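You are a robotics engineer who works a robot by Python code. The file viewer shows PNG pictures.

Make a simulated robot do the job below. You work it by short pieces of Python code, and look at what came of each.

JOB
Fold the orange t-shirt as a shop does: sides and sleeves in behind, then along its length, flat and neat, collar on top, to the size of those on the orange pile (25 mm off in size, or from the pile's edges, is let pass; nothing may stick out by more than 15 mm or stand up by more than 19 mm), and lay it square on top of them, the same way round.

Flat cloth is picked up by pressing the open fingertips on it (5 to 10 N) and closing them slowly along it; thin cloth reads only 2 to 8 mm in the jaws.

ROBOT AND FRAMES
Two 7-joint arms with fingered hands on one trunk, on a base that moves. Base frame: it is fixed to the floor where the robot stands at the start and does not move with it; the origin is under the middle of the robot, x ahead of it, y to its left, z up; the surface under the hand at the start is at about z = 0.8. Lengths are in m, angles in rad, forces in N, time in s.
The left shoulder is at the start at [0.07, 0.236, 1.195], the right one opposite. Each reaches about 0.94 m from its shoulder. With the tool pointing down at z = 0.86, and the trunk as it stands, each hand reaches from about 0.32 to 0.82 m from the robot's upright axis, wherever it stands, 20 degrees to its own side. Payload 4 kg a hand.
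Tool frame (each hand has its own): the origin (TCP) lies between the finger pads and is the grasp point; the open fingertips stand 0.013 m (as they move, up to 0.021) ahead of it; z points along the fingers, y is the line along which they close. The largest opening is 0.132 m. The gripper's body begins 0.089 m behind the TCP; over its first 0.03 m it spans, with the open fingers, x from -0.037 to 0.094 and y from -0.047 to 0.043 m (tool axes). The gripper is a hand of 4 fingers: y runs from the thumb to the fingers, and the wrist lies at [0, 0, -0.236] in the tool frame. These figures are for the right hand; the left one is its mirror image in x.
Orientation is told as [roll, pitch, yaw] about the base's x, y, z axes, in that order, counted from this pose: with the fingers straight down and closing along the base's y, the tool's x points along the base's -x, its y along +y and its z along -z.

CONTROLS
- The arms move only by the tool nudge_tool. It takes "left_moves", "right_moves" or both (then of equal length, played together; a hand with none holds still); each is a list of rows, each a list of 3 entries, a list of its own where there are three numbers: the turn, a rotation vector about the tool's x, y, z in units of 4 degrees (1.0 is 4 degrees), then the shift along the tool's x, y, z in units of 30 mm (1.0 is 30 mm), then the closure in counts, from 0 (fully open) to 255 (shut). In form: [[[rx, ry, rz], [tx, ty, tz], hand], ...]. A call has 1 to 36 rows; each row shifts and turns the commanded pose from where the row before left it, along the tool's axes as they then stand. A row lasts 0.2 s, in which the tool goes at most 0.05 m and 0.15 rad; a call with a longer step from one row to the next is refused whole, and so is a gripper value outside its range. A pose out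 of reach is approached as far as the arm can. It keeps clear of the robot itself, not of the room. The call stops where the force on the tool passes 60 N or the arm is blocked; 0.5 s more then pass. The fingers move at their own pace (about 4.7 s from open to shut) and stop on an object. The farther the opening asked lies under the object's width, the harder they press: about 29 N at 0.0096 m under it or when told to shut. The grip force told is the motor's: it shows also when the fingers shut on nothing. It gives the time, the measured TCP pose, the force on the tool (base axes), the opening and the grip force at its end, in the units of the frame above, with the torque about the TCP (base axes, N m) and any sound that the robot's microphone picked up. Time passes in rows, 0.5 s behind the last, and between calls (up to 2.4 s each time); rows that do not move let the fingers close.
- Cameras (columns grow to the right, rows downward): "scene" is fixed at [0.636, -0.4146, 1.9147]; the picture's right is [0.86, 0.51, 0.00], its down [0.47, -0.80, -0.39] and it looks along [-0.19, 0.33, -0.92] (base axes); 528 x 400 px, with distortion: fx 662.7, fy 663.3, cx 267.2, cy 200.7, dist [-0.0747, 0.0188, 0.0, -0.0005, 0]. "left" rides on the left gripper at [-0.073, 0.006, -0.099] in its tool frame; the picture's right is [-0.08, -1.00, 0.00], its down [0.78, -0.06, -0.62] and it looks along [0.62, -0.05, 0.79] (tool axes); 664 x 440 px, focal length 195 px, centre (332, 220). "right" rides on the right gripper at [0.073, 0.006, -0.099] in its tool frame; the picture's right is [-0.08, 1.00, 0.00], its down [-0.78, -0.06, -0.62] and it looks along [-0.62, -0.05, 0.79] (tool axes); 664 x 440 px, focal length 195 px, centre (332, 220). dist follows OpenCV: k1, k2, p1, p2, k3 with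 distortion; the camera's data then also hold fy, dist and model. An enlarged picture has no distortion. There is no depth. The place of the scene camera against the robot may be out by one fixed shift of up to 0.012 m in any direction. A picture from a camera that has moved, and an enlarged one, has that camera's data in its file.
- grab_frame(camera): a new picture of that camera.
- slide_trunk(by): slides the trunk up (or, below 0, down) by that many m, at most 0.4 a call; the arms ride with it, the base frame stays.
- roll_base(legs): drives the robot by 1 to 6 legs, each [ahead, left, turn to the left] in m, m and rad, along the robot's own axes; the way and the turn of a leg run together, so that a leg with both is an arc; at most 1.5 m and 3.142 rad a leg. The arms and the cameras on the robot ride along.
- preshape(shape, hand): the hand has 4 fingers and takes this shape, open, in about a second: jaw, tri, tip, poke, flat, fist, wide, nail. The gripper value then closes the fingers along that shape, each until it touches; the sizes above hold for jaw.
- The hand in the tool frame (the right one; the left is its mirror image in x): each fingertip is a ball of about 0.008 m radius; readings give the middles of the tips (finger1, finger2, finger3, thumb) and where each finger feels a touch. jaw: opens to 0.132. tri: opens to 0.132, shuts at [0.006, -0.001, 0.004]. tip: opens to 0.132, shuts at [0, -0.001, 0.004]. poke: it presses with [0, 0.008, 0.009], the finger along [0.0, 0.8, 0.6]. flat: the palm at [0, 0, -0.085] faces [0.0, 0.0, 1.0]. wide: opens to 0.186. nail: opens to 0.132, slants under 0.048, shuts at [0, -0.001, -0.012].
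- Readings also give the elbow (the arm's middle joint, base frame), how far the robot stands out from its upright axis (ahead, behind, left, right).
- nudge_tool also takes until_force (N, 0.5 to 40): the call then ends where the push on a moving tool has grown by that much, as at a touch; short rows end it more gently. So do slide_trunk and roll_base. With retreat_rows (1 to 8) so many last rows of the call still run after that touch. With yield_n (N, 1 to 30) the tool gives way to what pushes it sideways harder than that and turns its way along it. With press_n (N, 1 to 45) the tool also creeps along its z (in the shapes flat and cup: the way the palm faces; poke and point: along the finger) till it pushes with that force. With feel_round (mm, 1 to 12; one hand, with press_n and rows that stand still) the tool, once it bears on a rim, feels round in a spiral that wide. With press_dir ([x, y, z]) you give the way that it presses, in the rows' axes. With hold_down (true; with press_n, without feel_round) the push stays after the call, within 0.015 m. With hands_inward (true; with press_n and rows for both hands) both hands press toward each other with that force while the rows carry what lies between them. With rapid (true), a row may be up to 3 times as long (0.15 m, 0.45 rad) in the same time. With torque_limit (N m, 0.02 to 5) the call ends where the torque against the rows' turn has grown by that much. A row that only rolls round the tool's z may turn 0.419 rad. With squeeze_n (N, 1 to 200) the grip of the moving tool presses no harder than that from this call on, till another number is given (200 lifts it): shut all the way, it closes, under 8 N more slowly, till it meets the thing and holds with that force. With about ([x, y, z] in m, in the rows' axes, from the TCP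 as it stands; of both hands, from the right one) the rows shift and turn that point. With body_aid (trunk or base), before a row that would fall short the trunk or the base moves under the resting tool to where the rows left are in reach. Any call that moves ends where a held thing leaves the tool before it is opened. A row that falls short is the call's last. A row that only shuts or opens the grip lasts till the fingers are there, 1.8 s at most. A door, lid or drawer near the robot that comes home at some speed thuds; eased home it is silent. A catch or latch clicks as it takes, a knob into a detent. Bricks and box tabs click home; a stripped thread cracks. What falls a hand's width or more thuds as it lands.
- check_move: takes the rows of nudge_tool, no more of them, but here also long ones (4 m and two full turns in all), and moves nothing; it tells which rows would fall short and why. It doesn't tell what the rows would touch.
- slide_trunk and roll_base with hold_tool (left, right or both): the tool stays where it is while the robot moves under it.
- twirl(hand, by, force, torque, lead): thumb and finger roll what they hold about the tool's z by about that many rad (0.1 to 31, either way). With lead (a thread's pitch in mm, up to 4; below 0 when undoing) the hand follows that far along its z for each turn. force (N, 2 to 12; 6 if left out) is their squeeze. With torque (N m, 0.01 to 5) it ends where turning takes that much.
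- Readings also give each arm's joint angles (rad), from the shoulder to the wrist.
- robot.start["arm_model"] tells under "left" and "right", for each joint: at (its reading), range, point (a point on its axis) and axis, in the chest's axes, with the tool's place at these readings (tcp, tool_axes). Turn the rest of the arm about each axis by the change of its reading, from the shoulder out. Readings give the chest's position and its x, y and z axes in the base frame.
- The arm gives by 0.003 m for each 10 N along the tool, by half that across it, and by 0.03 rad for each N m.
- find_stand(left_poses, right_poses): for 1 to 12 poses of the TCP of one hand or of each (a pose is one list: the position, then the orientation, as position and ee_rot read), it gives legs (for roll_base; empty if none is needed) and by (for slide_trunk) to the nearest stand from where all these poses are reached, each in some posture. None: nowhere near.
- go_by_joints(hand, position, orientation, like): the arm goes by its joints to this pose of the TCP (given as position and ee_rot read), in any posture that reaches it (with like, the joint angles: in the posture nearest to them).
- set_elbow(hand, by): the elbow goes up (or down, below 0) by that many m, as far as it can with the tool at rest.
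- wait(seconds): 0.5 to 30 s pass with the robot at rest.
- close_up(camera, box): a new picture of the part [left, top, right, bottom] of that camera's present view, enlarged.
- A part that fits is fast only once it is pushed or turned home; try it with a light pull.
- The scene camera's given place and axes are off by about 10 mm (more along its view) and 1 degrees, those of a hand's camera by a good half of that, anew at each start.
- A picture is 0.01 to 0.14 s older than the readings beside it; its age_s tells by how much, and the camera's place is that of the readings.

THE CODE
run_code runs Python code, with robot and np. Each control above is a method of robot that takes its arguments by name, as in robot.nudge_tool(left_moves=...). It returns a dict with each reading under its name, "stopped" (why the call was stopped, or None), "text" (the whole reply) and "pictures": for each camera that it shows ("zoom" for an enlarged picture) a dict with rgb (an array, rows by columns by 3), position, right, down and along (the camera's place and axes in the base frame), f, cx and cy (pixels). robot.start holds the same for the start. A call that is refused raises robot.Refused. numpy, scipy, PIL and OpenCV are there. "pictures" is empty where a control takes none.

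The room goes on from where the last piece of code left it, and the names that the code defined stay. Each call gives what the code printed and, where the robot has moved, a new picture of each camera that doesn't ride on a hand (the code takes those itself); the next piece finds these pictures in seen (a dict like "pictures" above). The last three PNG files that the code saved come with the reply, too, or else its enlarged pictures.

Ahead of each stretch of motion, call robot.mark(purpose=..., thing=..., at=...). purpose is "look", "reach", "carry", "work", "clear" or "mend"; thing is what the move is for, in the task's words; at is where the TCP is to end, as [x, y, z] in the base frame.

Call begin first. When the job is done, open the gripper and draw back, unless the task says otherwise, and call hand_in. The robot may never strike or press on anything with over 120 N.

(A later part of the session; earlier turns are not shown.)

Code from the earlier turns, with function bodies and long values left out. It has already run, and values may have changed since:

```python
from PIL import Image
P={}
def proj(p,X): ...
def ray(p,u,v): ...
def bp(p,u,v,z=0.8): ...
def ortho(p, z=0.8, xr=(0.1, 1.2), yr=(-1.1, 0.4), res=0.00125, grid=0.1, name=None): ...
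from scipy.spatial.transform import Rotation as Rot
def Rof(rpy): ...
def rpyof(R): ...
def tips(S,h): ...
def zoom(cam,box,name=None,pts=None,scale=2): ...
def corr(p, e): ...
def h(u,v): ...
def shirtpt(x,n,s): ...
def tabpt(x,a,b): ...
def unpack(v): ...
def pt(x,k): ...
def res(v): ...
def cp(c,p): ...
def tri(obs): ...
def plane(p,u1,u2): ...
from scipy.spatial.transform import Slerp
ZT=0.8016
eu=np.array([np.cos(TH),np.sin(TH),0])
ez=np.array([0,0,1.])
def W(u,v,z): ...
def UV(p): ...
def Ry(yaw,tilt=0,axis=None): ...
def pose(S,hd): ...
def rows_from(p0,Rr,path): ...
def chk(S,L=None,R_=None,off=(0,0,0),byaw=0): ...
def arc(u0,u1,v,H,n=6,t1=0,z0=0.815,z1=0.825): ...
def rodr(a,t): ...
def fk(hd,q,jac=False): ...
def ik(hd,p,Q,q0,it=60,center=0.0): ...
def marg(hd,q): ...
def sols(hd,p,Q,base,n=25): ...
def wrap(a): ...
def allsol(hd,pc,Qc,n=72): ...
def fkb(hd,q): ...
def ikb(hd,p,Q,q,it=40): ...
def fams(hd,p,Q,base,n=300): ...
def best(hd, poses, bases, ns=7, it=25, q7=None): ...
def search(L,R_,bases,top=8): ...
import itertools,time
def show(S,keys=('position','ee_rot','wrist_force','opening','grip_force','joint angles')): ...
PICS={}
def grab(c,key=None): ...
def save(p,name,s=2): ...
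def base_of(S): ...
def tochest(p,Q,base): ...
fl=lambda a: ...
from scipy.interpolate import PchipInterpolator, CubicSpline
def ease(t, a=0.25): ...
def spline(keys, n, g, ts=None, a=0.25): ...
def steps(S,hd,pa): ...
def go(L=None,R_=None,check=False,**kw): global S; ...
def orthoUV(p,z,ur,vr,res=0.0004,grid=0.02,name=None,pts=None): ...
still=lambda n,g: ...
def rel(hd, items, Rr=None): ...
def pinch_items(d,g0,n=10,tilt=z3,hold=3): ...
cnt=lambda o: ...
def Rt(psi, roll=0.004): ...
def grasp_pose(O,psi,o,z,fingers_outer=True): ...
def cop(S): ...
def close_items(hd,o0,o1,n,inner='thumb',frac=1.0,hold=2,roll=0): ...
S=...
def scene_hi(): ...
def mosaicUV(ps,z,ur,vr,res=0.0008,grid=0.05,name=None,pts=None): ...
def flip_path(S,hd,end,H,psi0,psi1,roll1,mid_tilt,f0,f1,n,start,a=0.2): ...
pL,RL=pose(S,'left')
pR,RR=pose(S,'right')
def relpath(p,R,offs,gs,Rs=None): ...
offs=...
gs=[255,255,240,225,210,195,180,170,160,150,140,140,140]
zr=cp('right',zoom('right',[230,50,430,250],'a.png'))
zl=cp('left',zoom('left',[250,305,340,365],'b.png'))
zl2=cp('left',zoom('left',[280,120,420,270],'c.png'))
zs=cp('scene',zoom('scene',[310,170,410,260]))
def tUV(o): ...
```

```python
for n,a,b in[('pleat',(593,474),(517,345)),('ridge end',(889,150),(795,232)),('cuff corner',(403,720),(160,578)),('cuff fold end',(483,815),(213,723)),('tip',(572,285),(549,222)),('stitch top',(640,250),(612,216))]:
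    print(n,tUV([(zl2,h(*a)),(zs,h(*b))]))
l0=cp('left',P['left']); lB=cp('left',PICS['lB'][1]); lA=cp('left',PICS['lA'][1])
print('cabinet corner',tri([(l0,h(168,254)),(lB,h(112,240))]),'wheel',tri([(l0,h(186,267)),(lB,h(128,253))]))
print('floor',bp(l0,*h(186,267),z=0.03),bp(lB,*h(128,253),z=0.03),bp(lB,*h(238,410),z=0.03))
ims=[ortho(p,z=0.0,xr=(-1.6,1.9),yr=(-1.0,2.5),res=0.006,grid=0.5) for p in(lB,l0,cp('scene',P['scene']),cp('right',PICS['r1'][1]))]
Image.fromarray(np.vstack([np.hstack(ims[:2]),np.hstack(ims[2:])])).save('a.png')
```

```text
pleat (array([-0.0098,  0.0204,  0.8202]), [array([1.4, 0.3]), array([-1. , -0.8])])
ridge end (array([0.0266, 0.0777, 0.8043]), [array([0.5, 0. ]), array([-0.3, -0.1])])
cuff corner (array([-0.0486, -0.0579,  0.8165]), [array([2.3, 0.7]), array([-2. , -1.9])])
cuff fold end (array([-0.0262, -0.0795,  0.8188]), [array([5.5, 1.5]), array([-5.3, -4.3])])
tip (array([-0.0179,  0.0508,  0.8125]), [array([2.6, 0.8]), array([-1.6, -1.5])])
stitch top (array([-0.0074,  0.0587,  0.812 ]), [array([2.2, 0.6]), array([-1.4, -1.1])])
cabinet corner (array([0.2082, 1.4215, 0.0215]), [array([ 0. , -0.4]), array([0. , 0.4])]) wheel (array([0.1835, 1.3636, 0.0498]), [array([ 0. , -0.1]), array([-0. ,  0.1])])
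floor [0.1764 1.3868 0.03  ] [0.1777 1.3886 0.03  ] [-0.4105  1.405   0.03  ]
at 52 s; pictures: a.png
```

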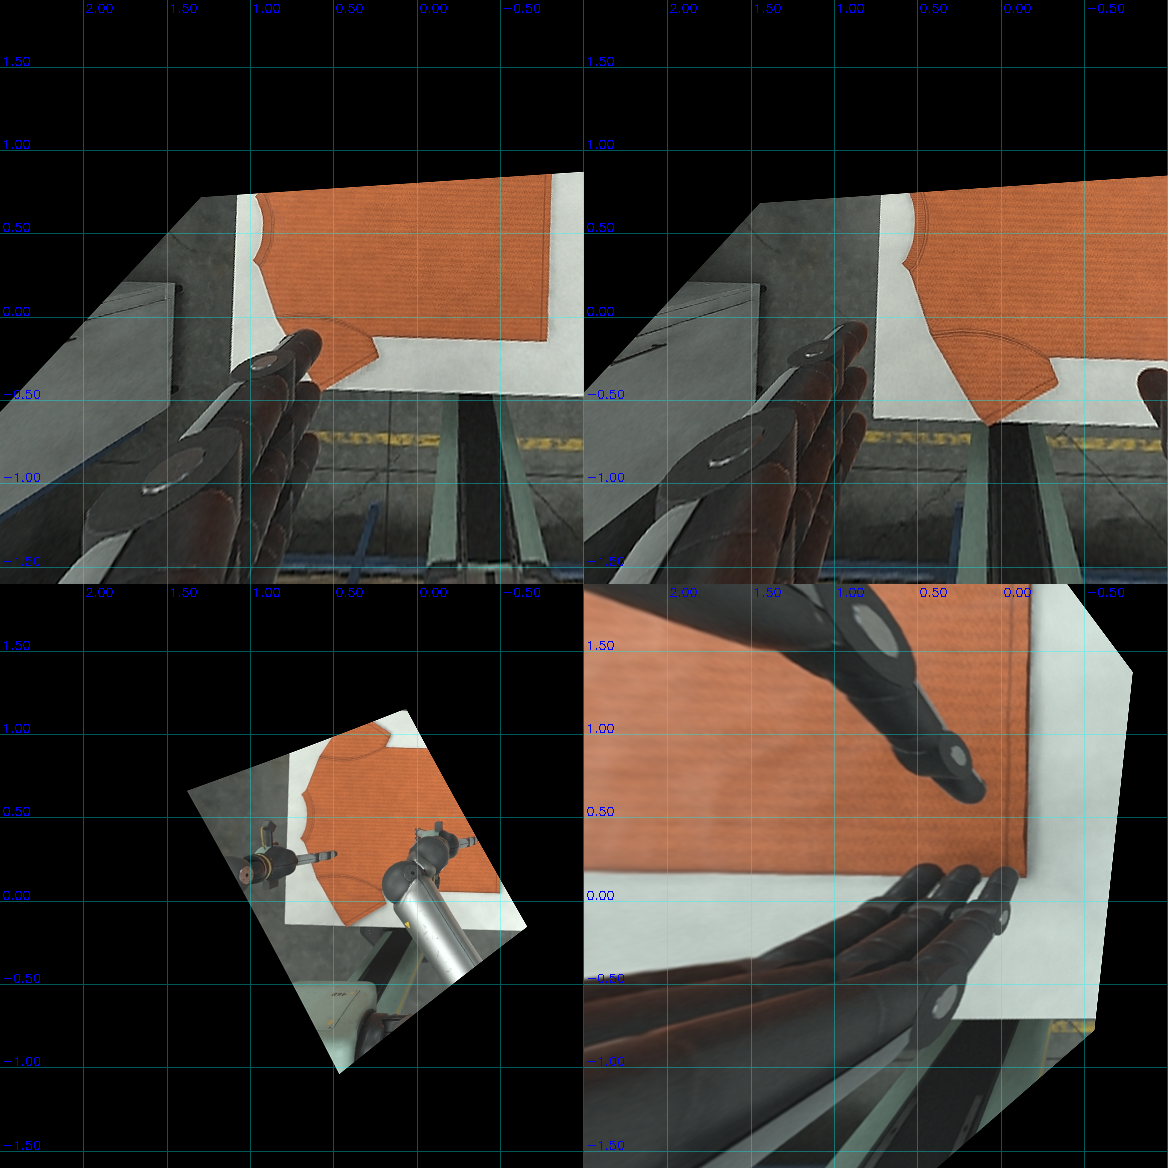

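```python
show(S)
robot.mark(purpose='mend',thing='turned-back near hem corner of the orange t-shirt',at=fl(W(-.122,-.414,.826)))
Ra=spline([pose(S,'right'),(W(-.121,-.414,.852),Rt(0,0))],8,cnt(0.030))
go(None,Ra,check=True); go(None,Ra)
zr2=cp('right',zoom('right',[210,90,450,290],'a.png')); zl3=cp('left',zoom('left',[235,305,345,385],'b.png'))
print(np.array([UV(t) for t in tips(S,'right')]))
```

```text
t 51.6 stopped None base [0.02, -0.3236, 0.003] chest [0.0256, -0.3212, 1.3402]
  left uv [0.0063 0.0499 0.8986] {'position': [0.564, 0.0497, 0.8986], 'ee_rot': [0.298, 0.002, 1.539], 'wrist_force': [0.0, 0.3, -0.2], 'opening': 0.058, 'grip_force': 0.1, 'joint angles': [1.578, 0.593, -2.157, 1.063, -1.33, 0.41, -1.155]}
  right uv [-0.0898 -0.4247  0.8991] {'position': [0.4542, -0.4219, 0.8991], 'ee_rot': [0.3, -0.004, 0.672], 'wrist_force': [-0.1, 0.0, 0.2], 'opening': 0.058, 'grip_force': 0.0, 'joint angles': [1.443, 0.62, -1.843, 1.819, -1.108, 0.073, 0.501]}
  extra {"left joints allow a turn about the tool's z of": [1.92, -4.189], "right joints allow a turn about the tool's z of": [2.618, -3.665]}
[(np.float64(0.01), np.float64(0.127))]
every row is in reach
t 53.6 stopped None base [0.02, -0.3236, 0.003] chest [0.0255, -0.3207, 1.3389]
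  left uv [0.0062 0.0504 0.8994] {'position': [0.5639, 0.0502, 0.8994], 'ee_rot': [0.298, 0.002, 1.539], 'wrist_force': [-0.1, 0.0, -0.3], 'opening': 0.0583, 'grip_force': 0.1, 'joint angles': [1.583, 0.597, -2.155, 1.068, -1.335, 0.408, -1.154]}
  right uv [-0.121  -0.4144  0.8522] {'position': [0.4233, -0.4107, 0.8522], 'ee_rot': [0.0, 0.003, -0.03], 'wrist_force': [0.1, -0.3, 0.2], 'opening': 0.0299, 'grip_force': 0.0, 'joint angles': [1.344, 0.442, -1.869, 1.899, -1.257, -0.321, 1.466]}
  extra {"right joints allow a turn about the tool's z of": [1.571, -4.712]}
[[-0.1439 -0.3922  0.8469]
 [-0.1211 -0.391   0.8471]
 [-0.0976 -0.3918  0.8462]
 [-0.1205 -0.4386  0.8494]]
at 54 s; pictures: scene, a.png, b.png
```

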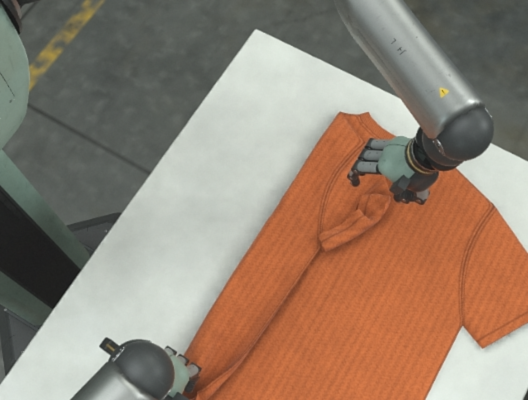

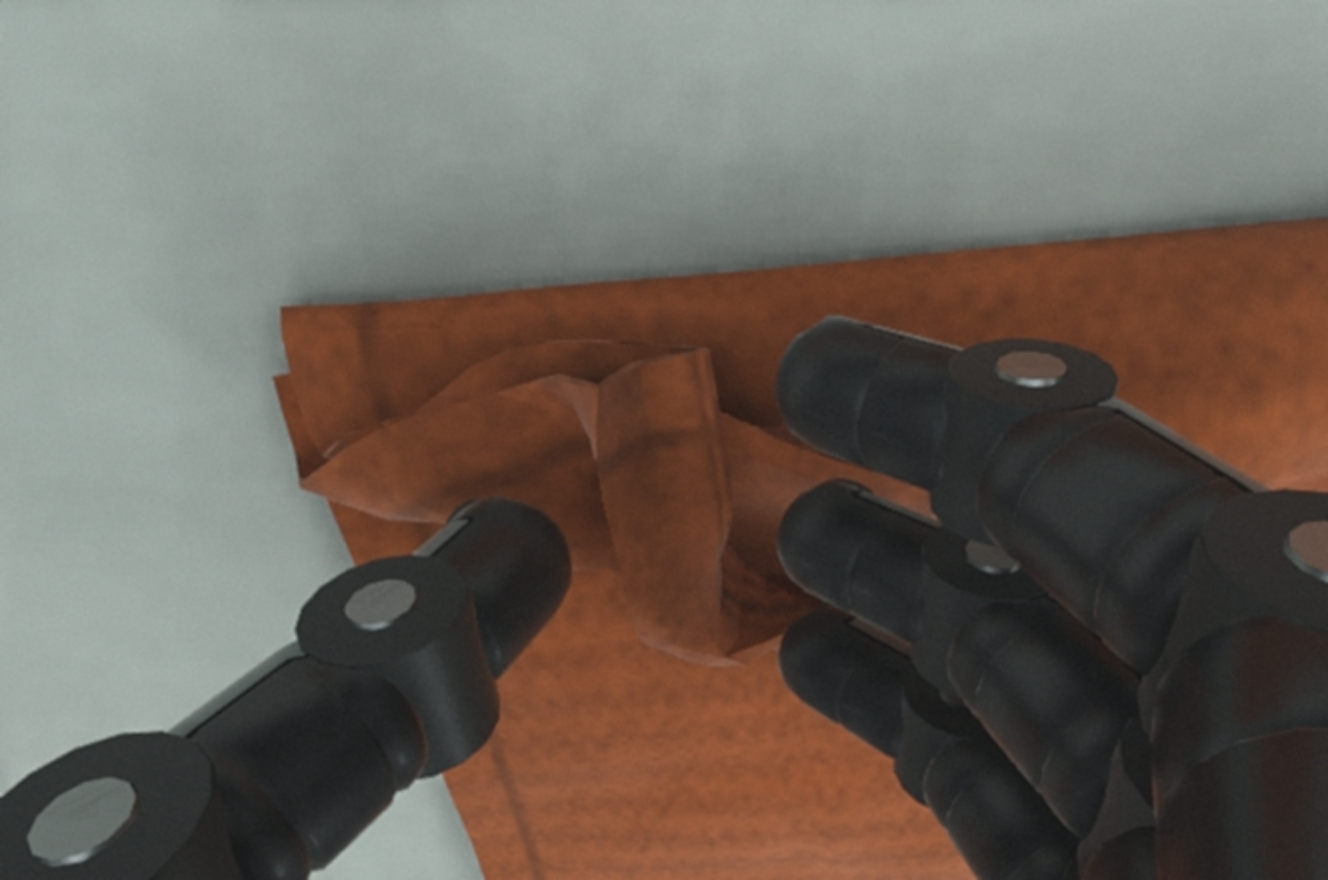

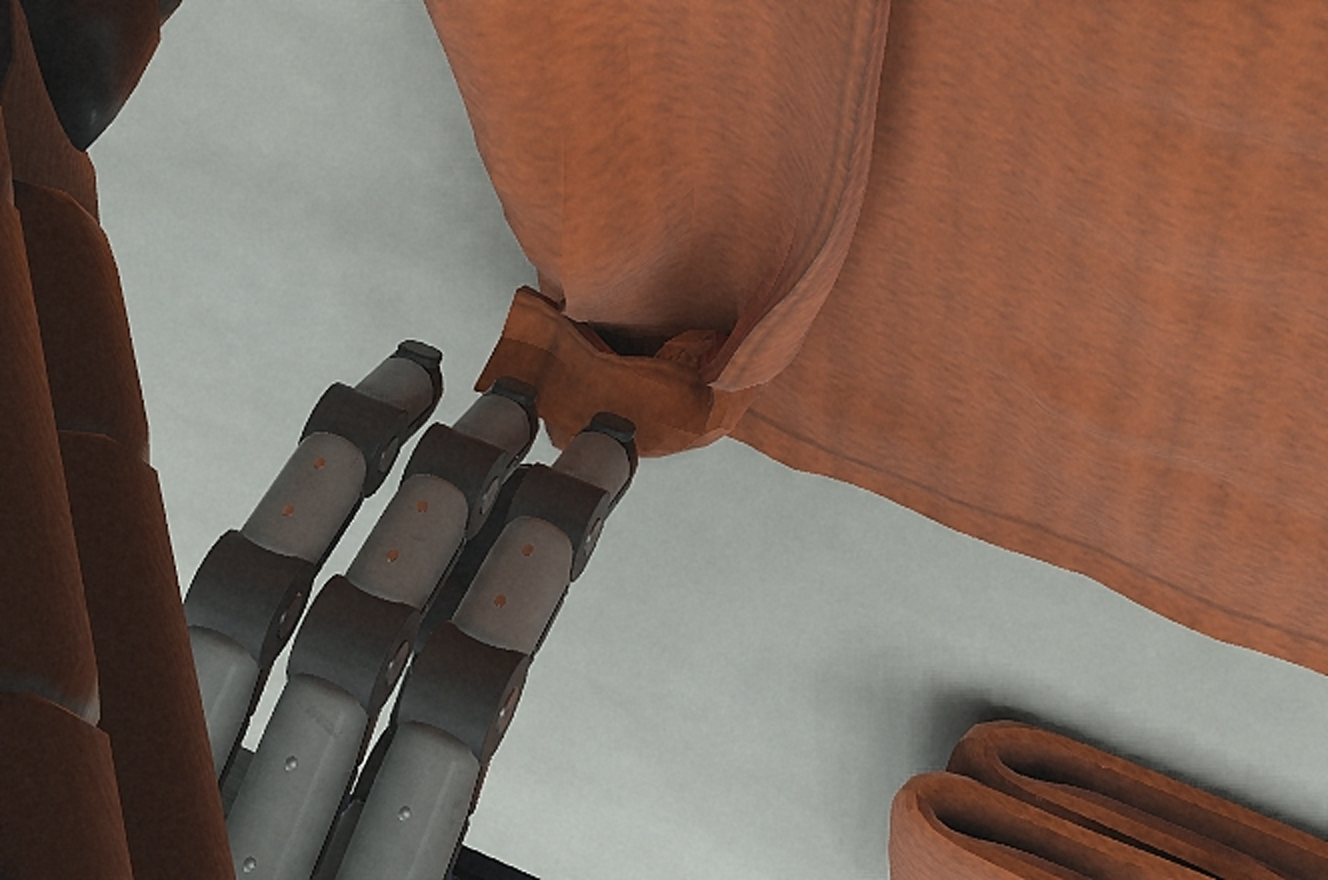

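```python
print(S['t'],UV(S['right_position']),S['right_opening'])
pg=W(-.124,-.415,.8235)
Ra=spline([pose(S,'right'),(pg,Rt(0,0))],5,cnt(0.030))+[(pg,Rt(0,0),cnt(o)) for o in(.024,.018,.012,.006,0,0,0,0)]
go(None,Ra,squeeze_n=10); cop(S)
zoom('right',[210,90,450,290],'a.png'); zoom('left',[235,305,345,385],'b.png');
```

```text
53.6 [-0.121  -0.4144  0.8522] 0.0299
t 57.2 stopped None base [0.02, -0.3236, 0.003] chest [0.0255, -0.3206, 1.3389]
  left uv [0.0062 0.0504 0.8993] {'position': [0.5639, 0.0502, 0.8993], 'ee_rot': [0.298, 0.002, 1.539], 'wrist_force': [-0.1, -0.1, -0.3], 'opening': 0.0583, 'grip_force': 0.1, 'joint angles': [1.583, 0.597, -2.155, 1.068, -1.335, 0.408, -1.154]}
  right uv [-0.1243 -0.415   0.8234] {'position': [0.42, -0.4112, 0.8234], 'ee_rot': [0.002, 0.005, -0.028], 'wrist_force': [0.1, 0.0, 0.2], 'opening': 0.0093, 'grip_force': 9.7, 'joint angles': [1.29, 0.435, -1.894, 1.848, -1.206, -0.361, 1.414]}
  extra {'left_mean force': [-0.21, 0.07, -0.3], 'right_mean force': [0.01, -0.19, 0.12], "right joints allow a turn about the tool's z of": [1.571, -4.712]}
left F tool [0.1 0.  0.3] centre of pressure x,y(+ = fingers) [-0.041  0.001] [[-0.0231, 0.037, 0.0058], [0.0001, 0.0369, 0.0051], [0.0228, 0.0371, 0.0052], [0.0001, -0.0393, 0.0042]] {}
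right F tool [-0.1  0.  -0.2] centre of pressure x,y(+ = fingers) [0.084 0.038] [[0.0239, 0.0078, 0.0031], [-0.0003, 0.0117, 0.004], [-0.0232, 0.0082, 0.0042], [-0.0002, -0.0083, 0.0001]] {}
at 57 s; pictures: scene, a.png, b.png
```

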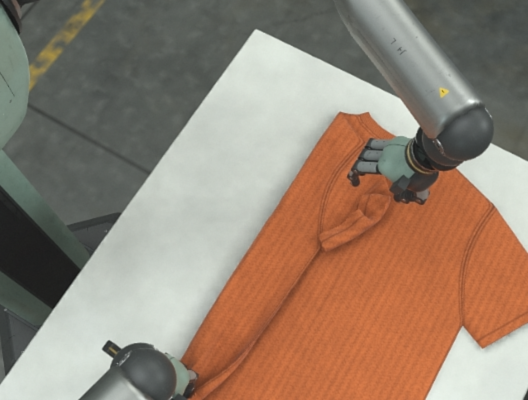

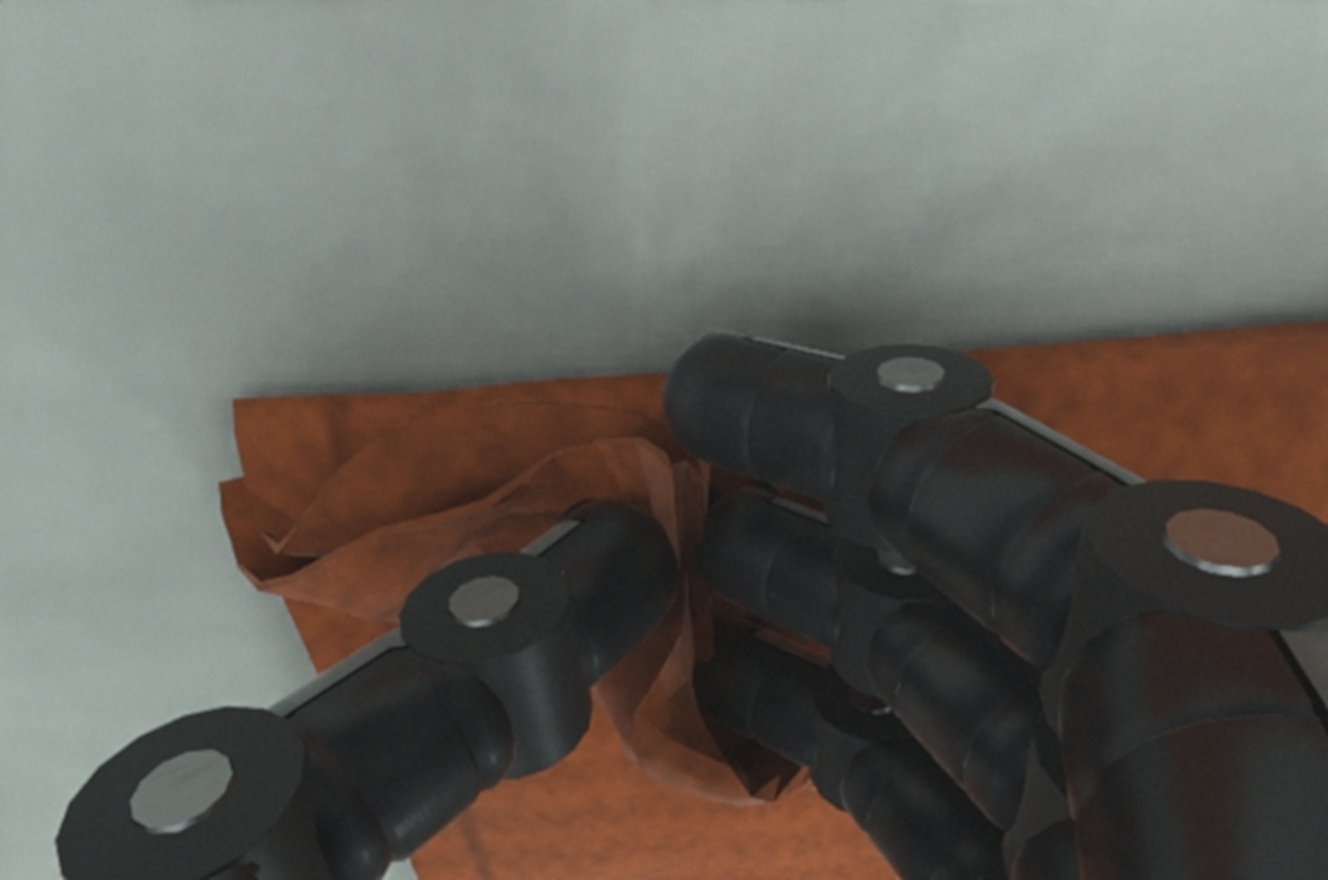

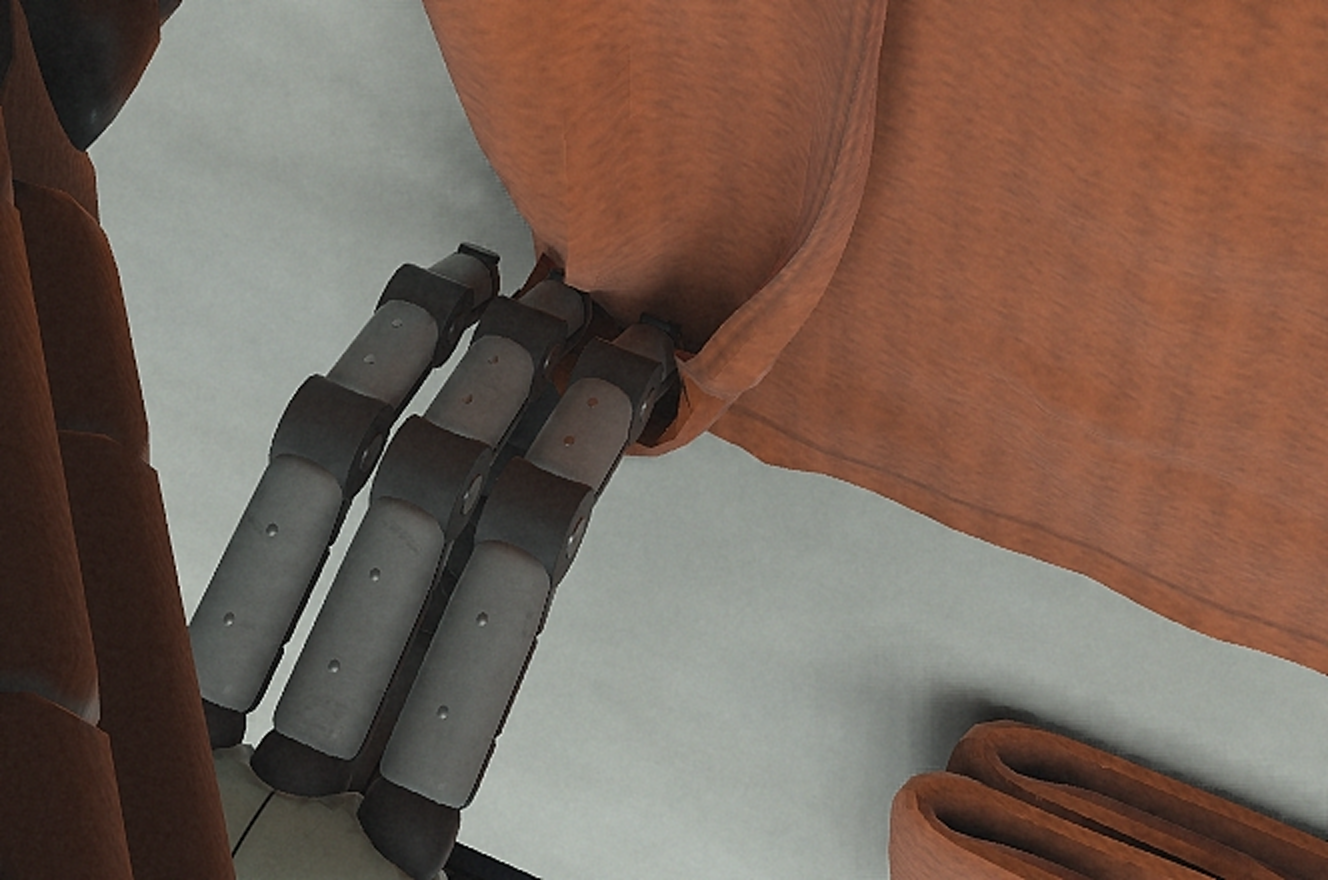

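```python
print(S['t'],UV(S['right_position']),S['right_opening'])
robot.mark(purpose='mend',thing='open out the near hem corner of the orange t-shirt',at=fl(W(-.062,-.467,.828)))
Ra=spline([pose(S,'right'),(W(-.108,-.424,.848),Rt(np.radians(25),0.05)),(W(-.082,-.447,.850),Rt(np.radians(58),0.2)),(W(-.062,-.467,.829),Rt(np.radians(85),0.45))],17,255)
go(None,Ra,check=True); go(None,Ra); cop(S)
zoom('right',[190,70,470,300],'a.png'); zoom('left',[245,305,355,395],'b.png');
```

```text
57.2 [-0.1243 -0.415   0.8234] 0.0093
[(np.float64(0.008), np.float64(0.135))]
every row is in reach
t 61.0 stopped None base [0.02, -0.3236, 0.003] chest [0.0262, -0.3203, 1.3389]
  left uv [0.0063 0.0505 0.8992] {'position': [0.564, 0.0503, 0.8992], 'ee_rot': [0.298, 0.002, 1.539], 'wrist_force': [-0.1, 0.0, -0.4], 'opening': 0.0583, 'grip_force': 0.1, 'joint angles': [1.583, 0.599, -2.154, 1.072, -1.333, 0.407, -1.152]}
  right uv [-0.0618 -0.4666  0.8287] {'position': [0.481, -0.4646, 0.8287], 'ee_rot': [0.449, 0.002, 1.452], 'wrist_force': [-0.1, 0.6, 0.2], 'opening': 0.007, 'grip_force': 9.6, 'joint angles': [1.445, 0.295, -2.138, 1.25, -1.166, 0.461, -0.499]}
  extra {"right joints allow a turn about the tool's z of": [3.665, -2.793]}
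left F tool [ 0.  -0.   0.4] centre of pressure x,y(+ = fingers) [0.006 0.001] [[-0.0231, 0.037, 0.0058], [0.0001, 0.0369, 0.0051], [0.0228, 0.0371, 0.0052], [0.0001, -0.0393, 0.0042]] {}
right F tool [-0.6  0.2 -0.1] centre of pressure x,y(+ = fingers) [ 0.102 -0.036] [[0.0226, 0.0068, 0.003], [-0.0004, 0.0104, 0.005], [-0.0235, 0.0061, 0.0042], [-0.0002, -0.0083, 0.0001]] {}
at 61 s; pictures: scene, a.png, b.png
```

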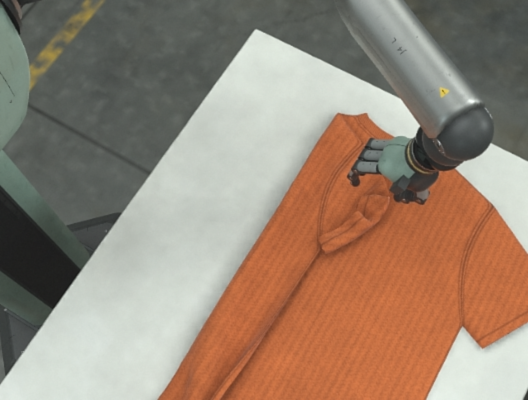

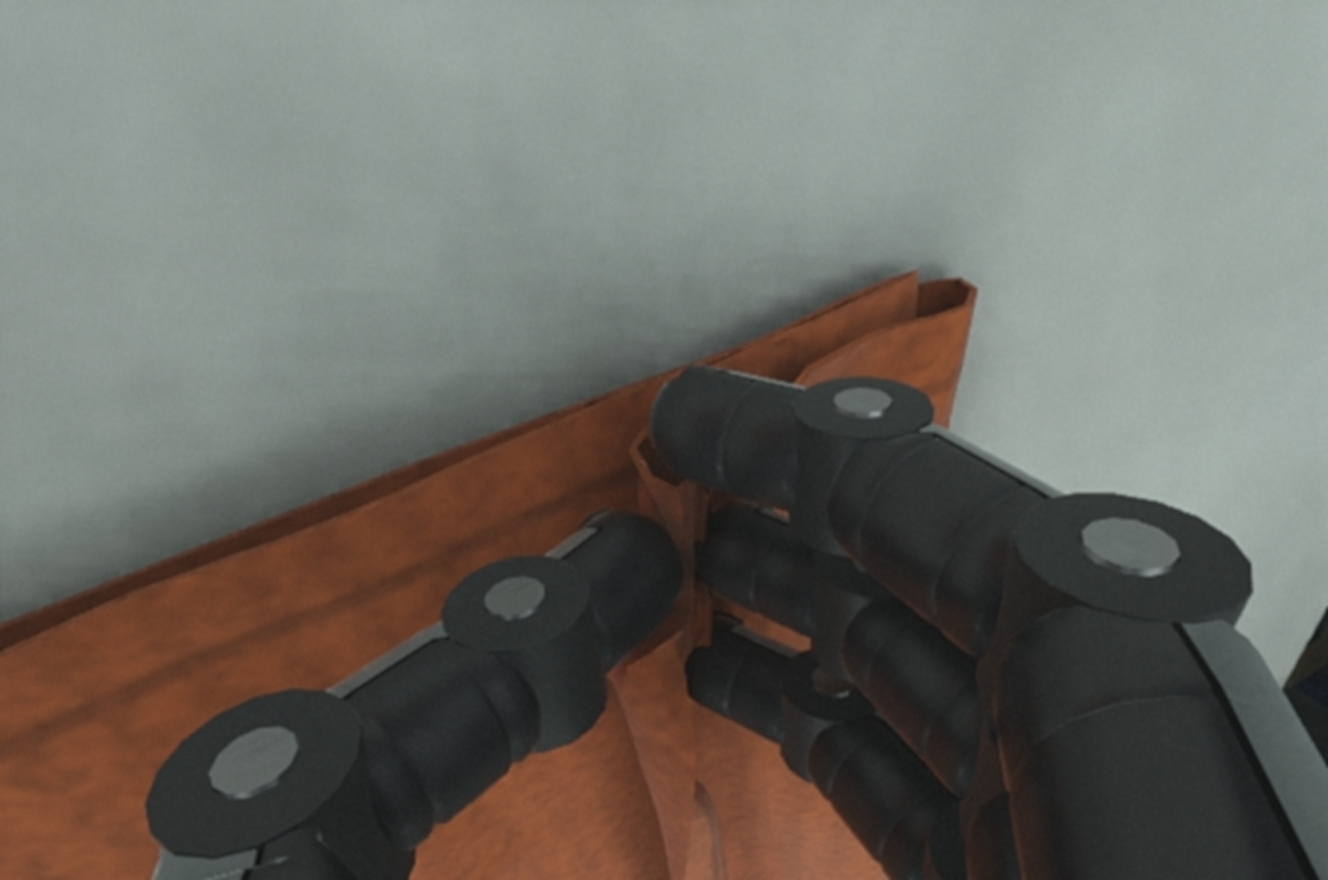

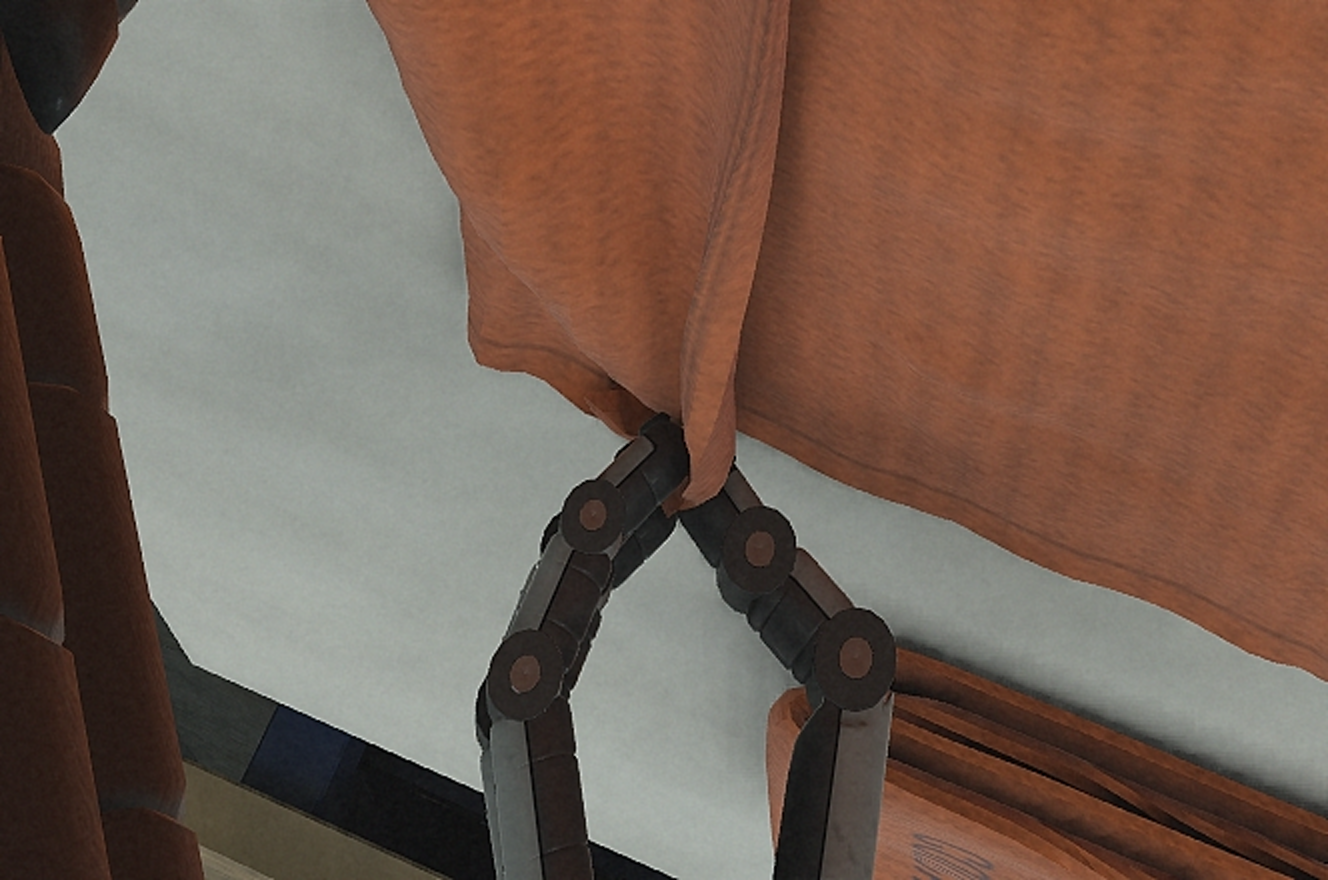

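```python
ps=np.radians(87)
keys=[pose(S,'right'),(W(-.058,-.465,.827),Rt(ps,0.15)),(W(-.045,-.465,.8255),Rt(ps,-0.1)),(W(-.012,-.465,.8255),Rt(ps,-0.12)),(W(.0,-.465,.84),Rt(ps,-0.1)),(W(.02,-.465,.885),Rt(ps,0))]
ts=[0,.2,.38,.62,.76,1]
n=17
s=np.arange(1,n+1)/n; f=PchipInterpolator(ts,np.array([k[0] for k in keys])); Rs=Slerp(ts,Rot.from_matrix([k[1] for k in keys]))(s).as_matrix()
Ra=[(p,R,cnt(0.022) if t<.7 else cnt(0.05)) for p,R,t in zip(f(s),Rs,s)]
robot.mark(purpose='clear',thing='near hem corner of the orange t-shirt',at=fl(keys[-1][0]))
go(None,Ra,check=True); go(None,Ra)
pr=grab('right'); save(pr,'a.png'); zoom('left',[245,290,355,375],'b.png');
_=mosaicUV([grab('scene')]+scene_hi(),ZT+.004,(-.3,.42),(-.56,.32),name='c.png')
```

```text
[(np.float64(0.014), np.float64(0.089))]
every row is in reach
t 65.0 stopped None base [0.02, -0.3236, 0.003] chest [0.0261, -0.3205, 1.3398]
  left uv [0.0063 0.0504 0.8993] {'position': [0.564, 0.0502, 0.8993], 'ee_rot': [0.298, 0.002, 1.539], 'wrist_force': [-0.1, 0.2, -0.3], 'opening': 0.0583, 'grip_force': 0.0, 'joint angles': [1.581, 0.597, -2.154, 1.07, -1.333, 0.407, -1.152]}
  right uv [ 0.0198 -0.4657  0.8854] {'position': [0.5626, -0.4661, 0.8854], 'ee_rot': [-0.002, 0.003, 1.49], 'wrist_force': [0.1, -0.1, -0.1], 'opening': 0.0499, 'grip_force': 0.0, 'joint angles': [1.604, 0.415, -2.086, 1.555, -1.072, 0.031, -0.351]}
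  extra {"right joints allow a turn about the tool's z of": [3.491, -2.793]}
at 65 s; pictures: scene, a.png, b.png, c.png
```

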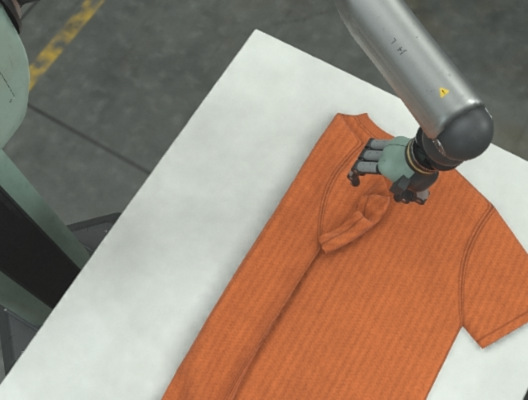

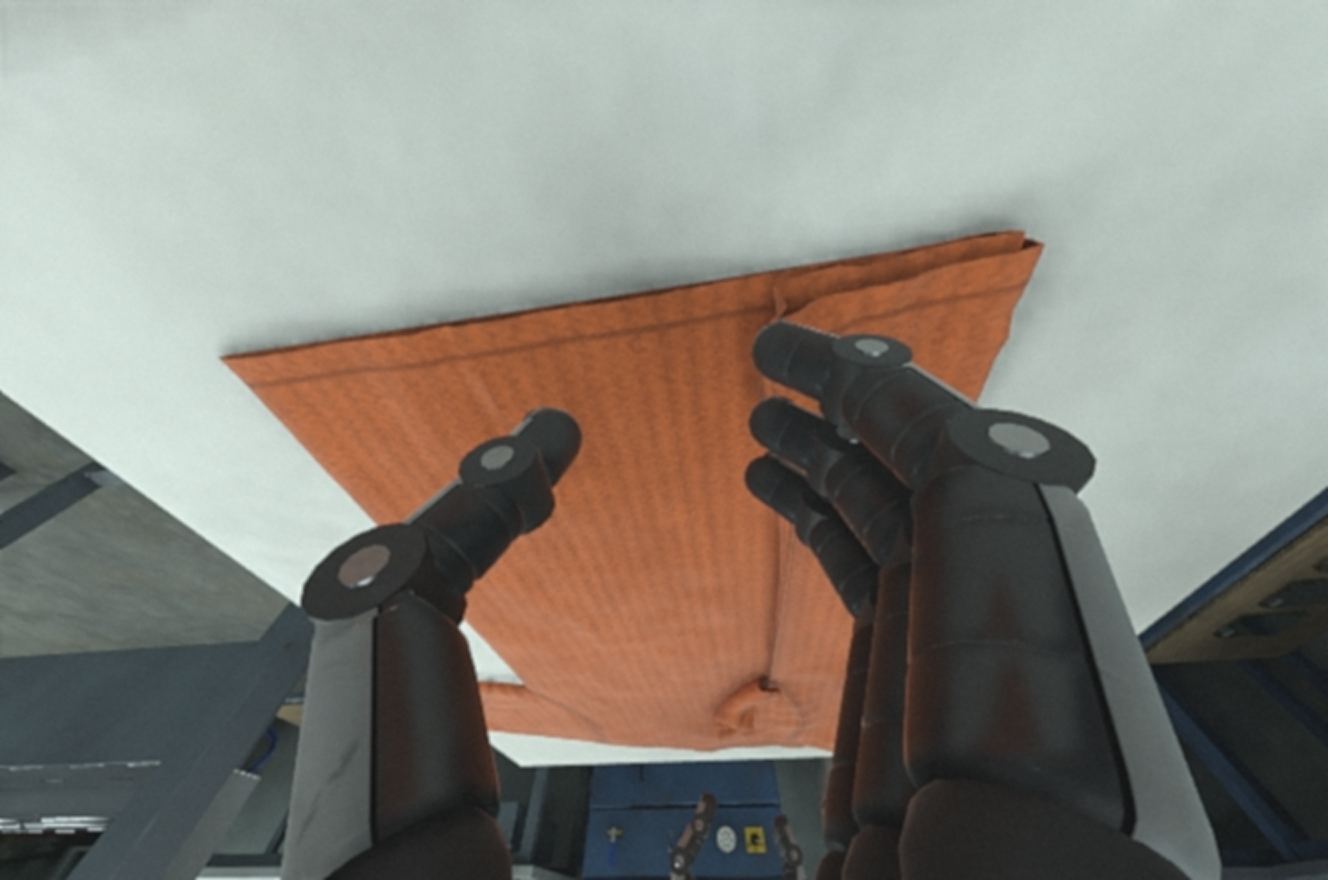

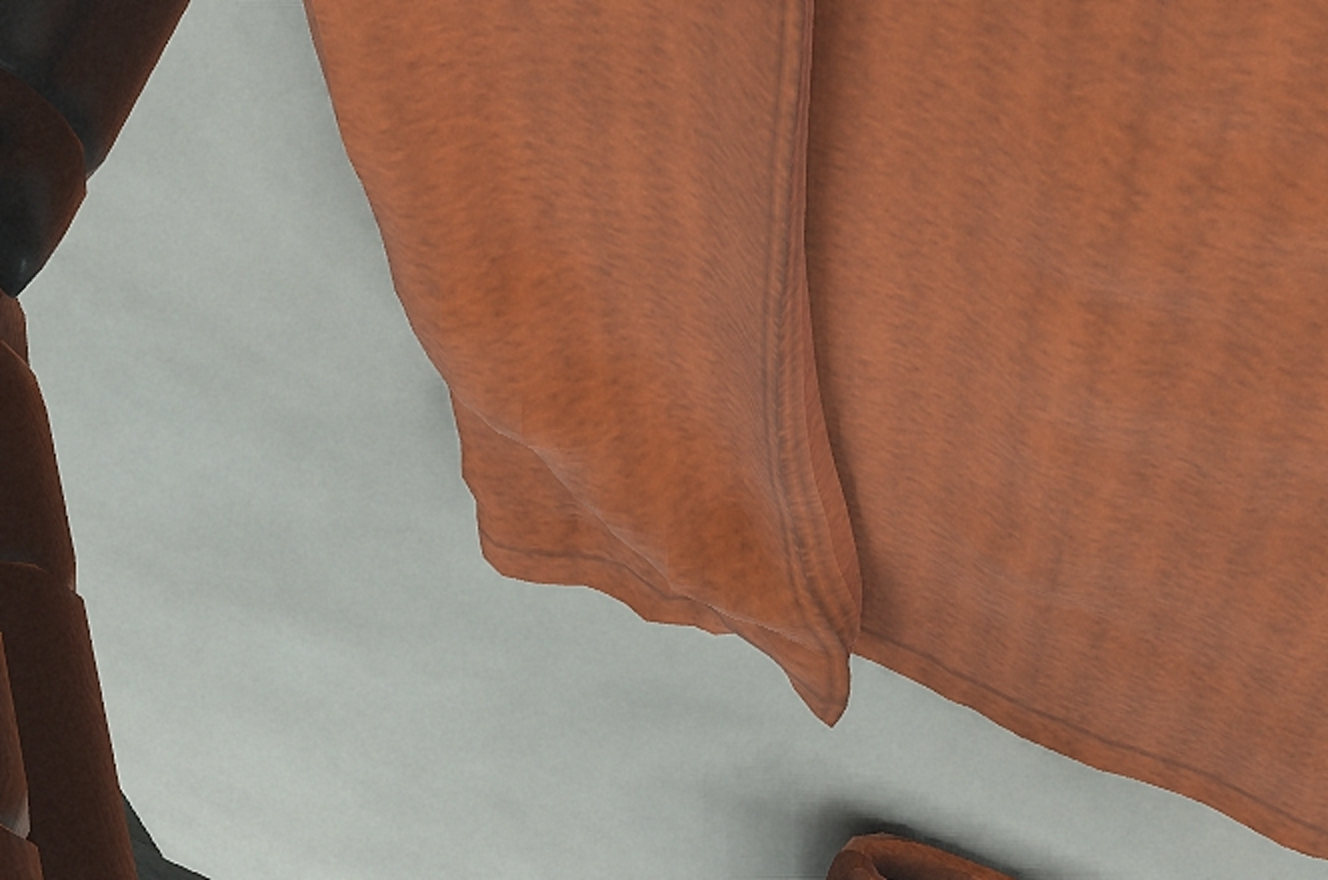

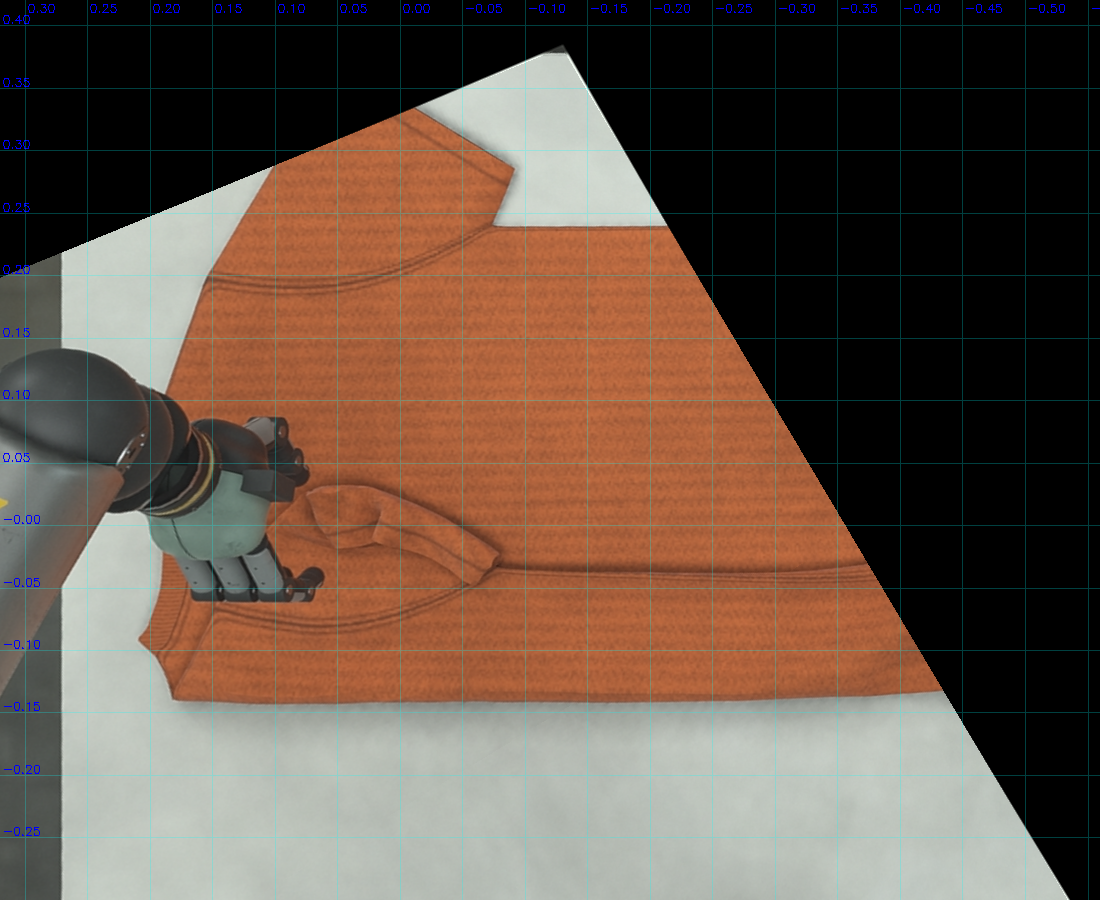

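```python
orthoUV(pr,ZT+.003,(-.2,.3),(-.56,-.2),res=0.0005,name='a.png')
print('far hem corner',UV(bp(pr,*h(221,358),z=ZT+.003)),'near',UV(bp(pr,*h(1043,243),z=ZT+.006)))
Lf=[(W(.33,.04,.85),Rt(np.pi/2)),(W(.33,.04,.813),Rt(np.pi/2)),(W(.26,.04,.9),Rt(np.pi/2,-.1)),(W(.14,.04,.94),Rt(np.pi/2,-.15)),(W(.02,.04,.89),Rt(np.pi/2,-.25)),(W(-.022,.04,.835),Rt(np.pi/2,-.3)),(W(-.08,.04,.835),Rt(np.pi/2,.1)),(W(-.09,.04,.88),Rt(np.pi/2,.1))]
Rf=[(W(.21,-.455,.85),Rt(np.radians(40))),(W(.21,-.455,.813),Rt(np.radians(40))),(W(.14,-.44,.86),Rt(np.pi/2,-.15)),(W(.09,-.44,.83),Rt(np.radians(140),-.3)),(W(.03,-.47,.83),Rt(np.radians(140),.1))]
bases=list(itertools.product([.15,.17,.19],[-.17,-.22,-.27,-.32,-.37],[0],[1.22,1.26,1.30,1.34]))
_=search(Lf,Rf,bases,top=14)
```

```text
far hem corner [ 0.2368 -0.4772  0.8046] near [-0.1328 -0.4816  0.8076]
[ 0.19 -0.32  0.    1.26] 0.07 [0.12 0.07 0.38 0.28 0.16 0.12 0.21 0.1 ] [0.41 0.4  0.42 0.4  0.35]
[ 0.19 -0.22  0.    1.3 ] 0.04 [0.16 0.04 0.43 0.35 0.15 0.14 0.21 0.08] [0.41 0.42 0.41 0.47 0.35]
[ 0.19 -0.27  0.    1.26] 0.04 [0.21 0.13 0.38 0.3  0.11 0.07 0.15 0.04] [0.37 0.42 0.38 0.39 0.33]
[ 0.19 -0.17  0.    1.3 ] 0.03 [0.14 0.03 0.41 0.38 0.15 0.15 0.21 0.08] [0.38 0.44 0.43 0.5  0.32]
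[ 0.19 -0.32  0.    1.22] 0.01 [0.2  0.12 0.32 0.27 0.11 0.05 0.13 0.01] [0.37 0.41 0.38 0.34 0.35]
[ 0.19 -0.27  0.    1.3 ] 0.01 [0.13 0.01 0.4  0.36 0.18 0.16 0.24 0.11] [0.42 0.42 0.44 0.47 0.35]
[ 0.19 -0.22  0.    1.26] 0.0 [0.24 0.17 0.37 0.36 0.08 0.05 0.12 0.  ] [0.38 0.41 0.4  0.4  0.3 ]
[ 0.19 -0.17  0.    1.26] 0.0 [0.21 0.16 0.38 0.35 0.08 0.05 0.12 0.  ] [0.39 0.38 0.39 0.42 0.31]
[ 0.17 -0.22  0.    1.22] 0.0 [0.08 0.01 0.35 0.31 0.09 0.02 0.1  0.  ] [0.35 0.37 0.36 0.39 0.31]
[ 0.17 -0.17  0.    1.22] 0.0 [0.08 0.   0.37 0.35 0.09 0.02 0.1  0.  ] [0.32 0.38 0.35 0.42 0.25]
[ 0.17 -0.27  0.    1.22] -0.03 [ 0.04 -0.03  0.32  0.3   0.12  0.04  0.13  0.03] [0.38 0.37 0.4  0.38 0.32]
[ 0.19 -0.27  0.    1.22] -0.07 [ 0.26  0.21  0.32  0.29  0.05 -0.03  0.07 -0.07] [0.38 0.37 0.39 0.32 0.32]
[ 0.19 -0.22  0.    1.22] -0.14 [ 0.3   0.24  0.36  0.3   0.02 -0.1   0.04 -0.14] [0.35 0.37 0.36 0.33 0.3 ]
[ 0.19 -0.32  0.    1.3 ] -0.14 [ 0.06 -0.14  0.39  0.36  0.23  0.21  0.29  0.17] [0.4  0.44 0.41 0.48 0.36]
at 65 s; pictures: a.png
```

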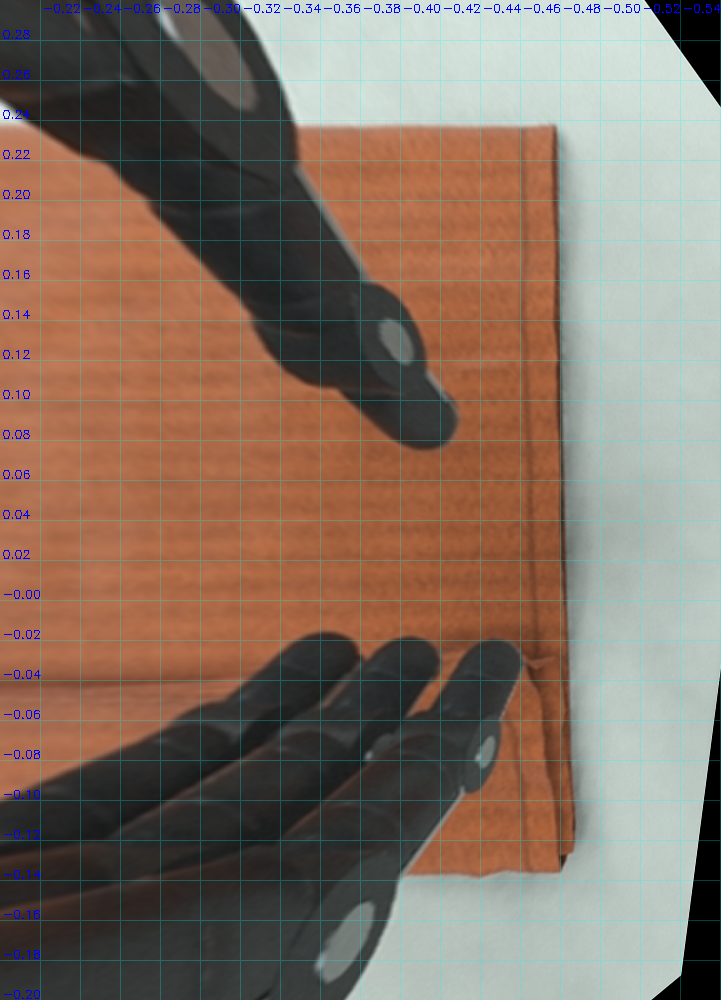

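```python
robot.mark(purpose='reach',thing='far sleeve and hem of the orange t-shirt',at=fl(W(.33,.04,.85)))
S=robot.roll_base(legs=[[0.172,0.045,0]]); show(S)
if not S['stopped']:
    S=robot.slide_trunk(by=-0.075,hold_tool='both'); show(S)
pl=grab('left'); pr=grab('right'); save(pl,'a.png'); save(pr,'b.png')
```

```text
t 67.3 stopped None base [0.1918, -0.2742, 0.004] chest [0.1976, -0.2748, 1.3399]
  left uv [0.1747 0.1027 0.8993] {'position': [0.7338, 0.0976, 0.8993], 'ee_rot': [0.298, 0.001, 1.543], 'wrist_force': [-0.2, -0.3, 0.0], 'opening': 0.0583, 'grip_force': 0.1, 'joint angles': [1.581, 0.597, -2.154, 1.072, -1.333, 0.407, -1.152]}
  right uv [ 0.1902 -0.4131  0.8853] {'position': [0.7344, -0.4184, 0.8853], 'ee_rot': [0.0, 0.006, 1.494], 'wrist_force': [-0.3, 0.2, -0.1], 'opening': 0.0499, 'grip_force': 0.0, 'joint angles': [1.606, 0.415, -2.084, 1.555, -1.072, 0.031, -0.349]}
t 69.1 stopped None base [0.1917, -0.2742, 0.002] chest [0.1965, -0.2754, 1.2647]
  left uv [0.1745 0.1026 0.9004] {'position': [0.7336, 0.0975, 0.9004], 'ee_rot': [0.297, 0.002, 1.543], 'wrist_force': [-0.2, 0.2, -0.2], 'opening': 0.0583, 'grip_force': 0.0, 'joint angles': [1.733, 0.646, -2.143, 1.178, -1.454, 0.433, -1.147]}
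  right uv [ 0.1901 -0.4134  0.8866] {'position': [0.7343, -0.4187, 0.8866], 'ee_rot': [-0.001, 0.006, 1.494], 'wrist_force': [0.1, -0.1, -0.2], 'opening': 0.0499, 'grip_force': 0.1, 'joint angles': [1.742, 0.457, -2.028, 1.658, -1.18, 0.113, -0.302]}
at 69 s; pictures: scene, a.png, b.png
```

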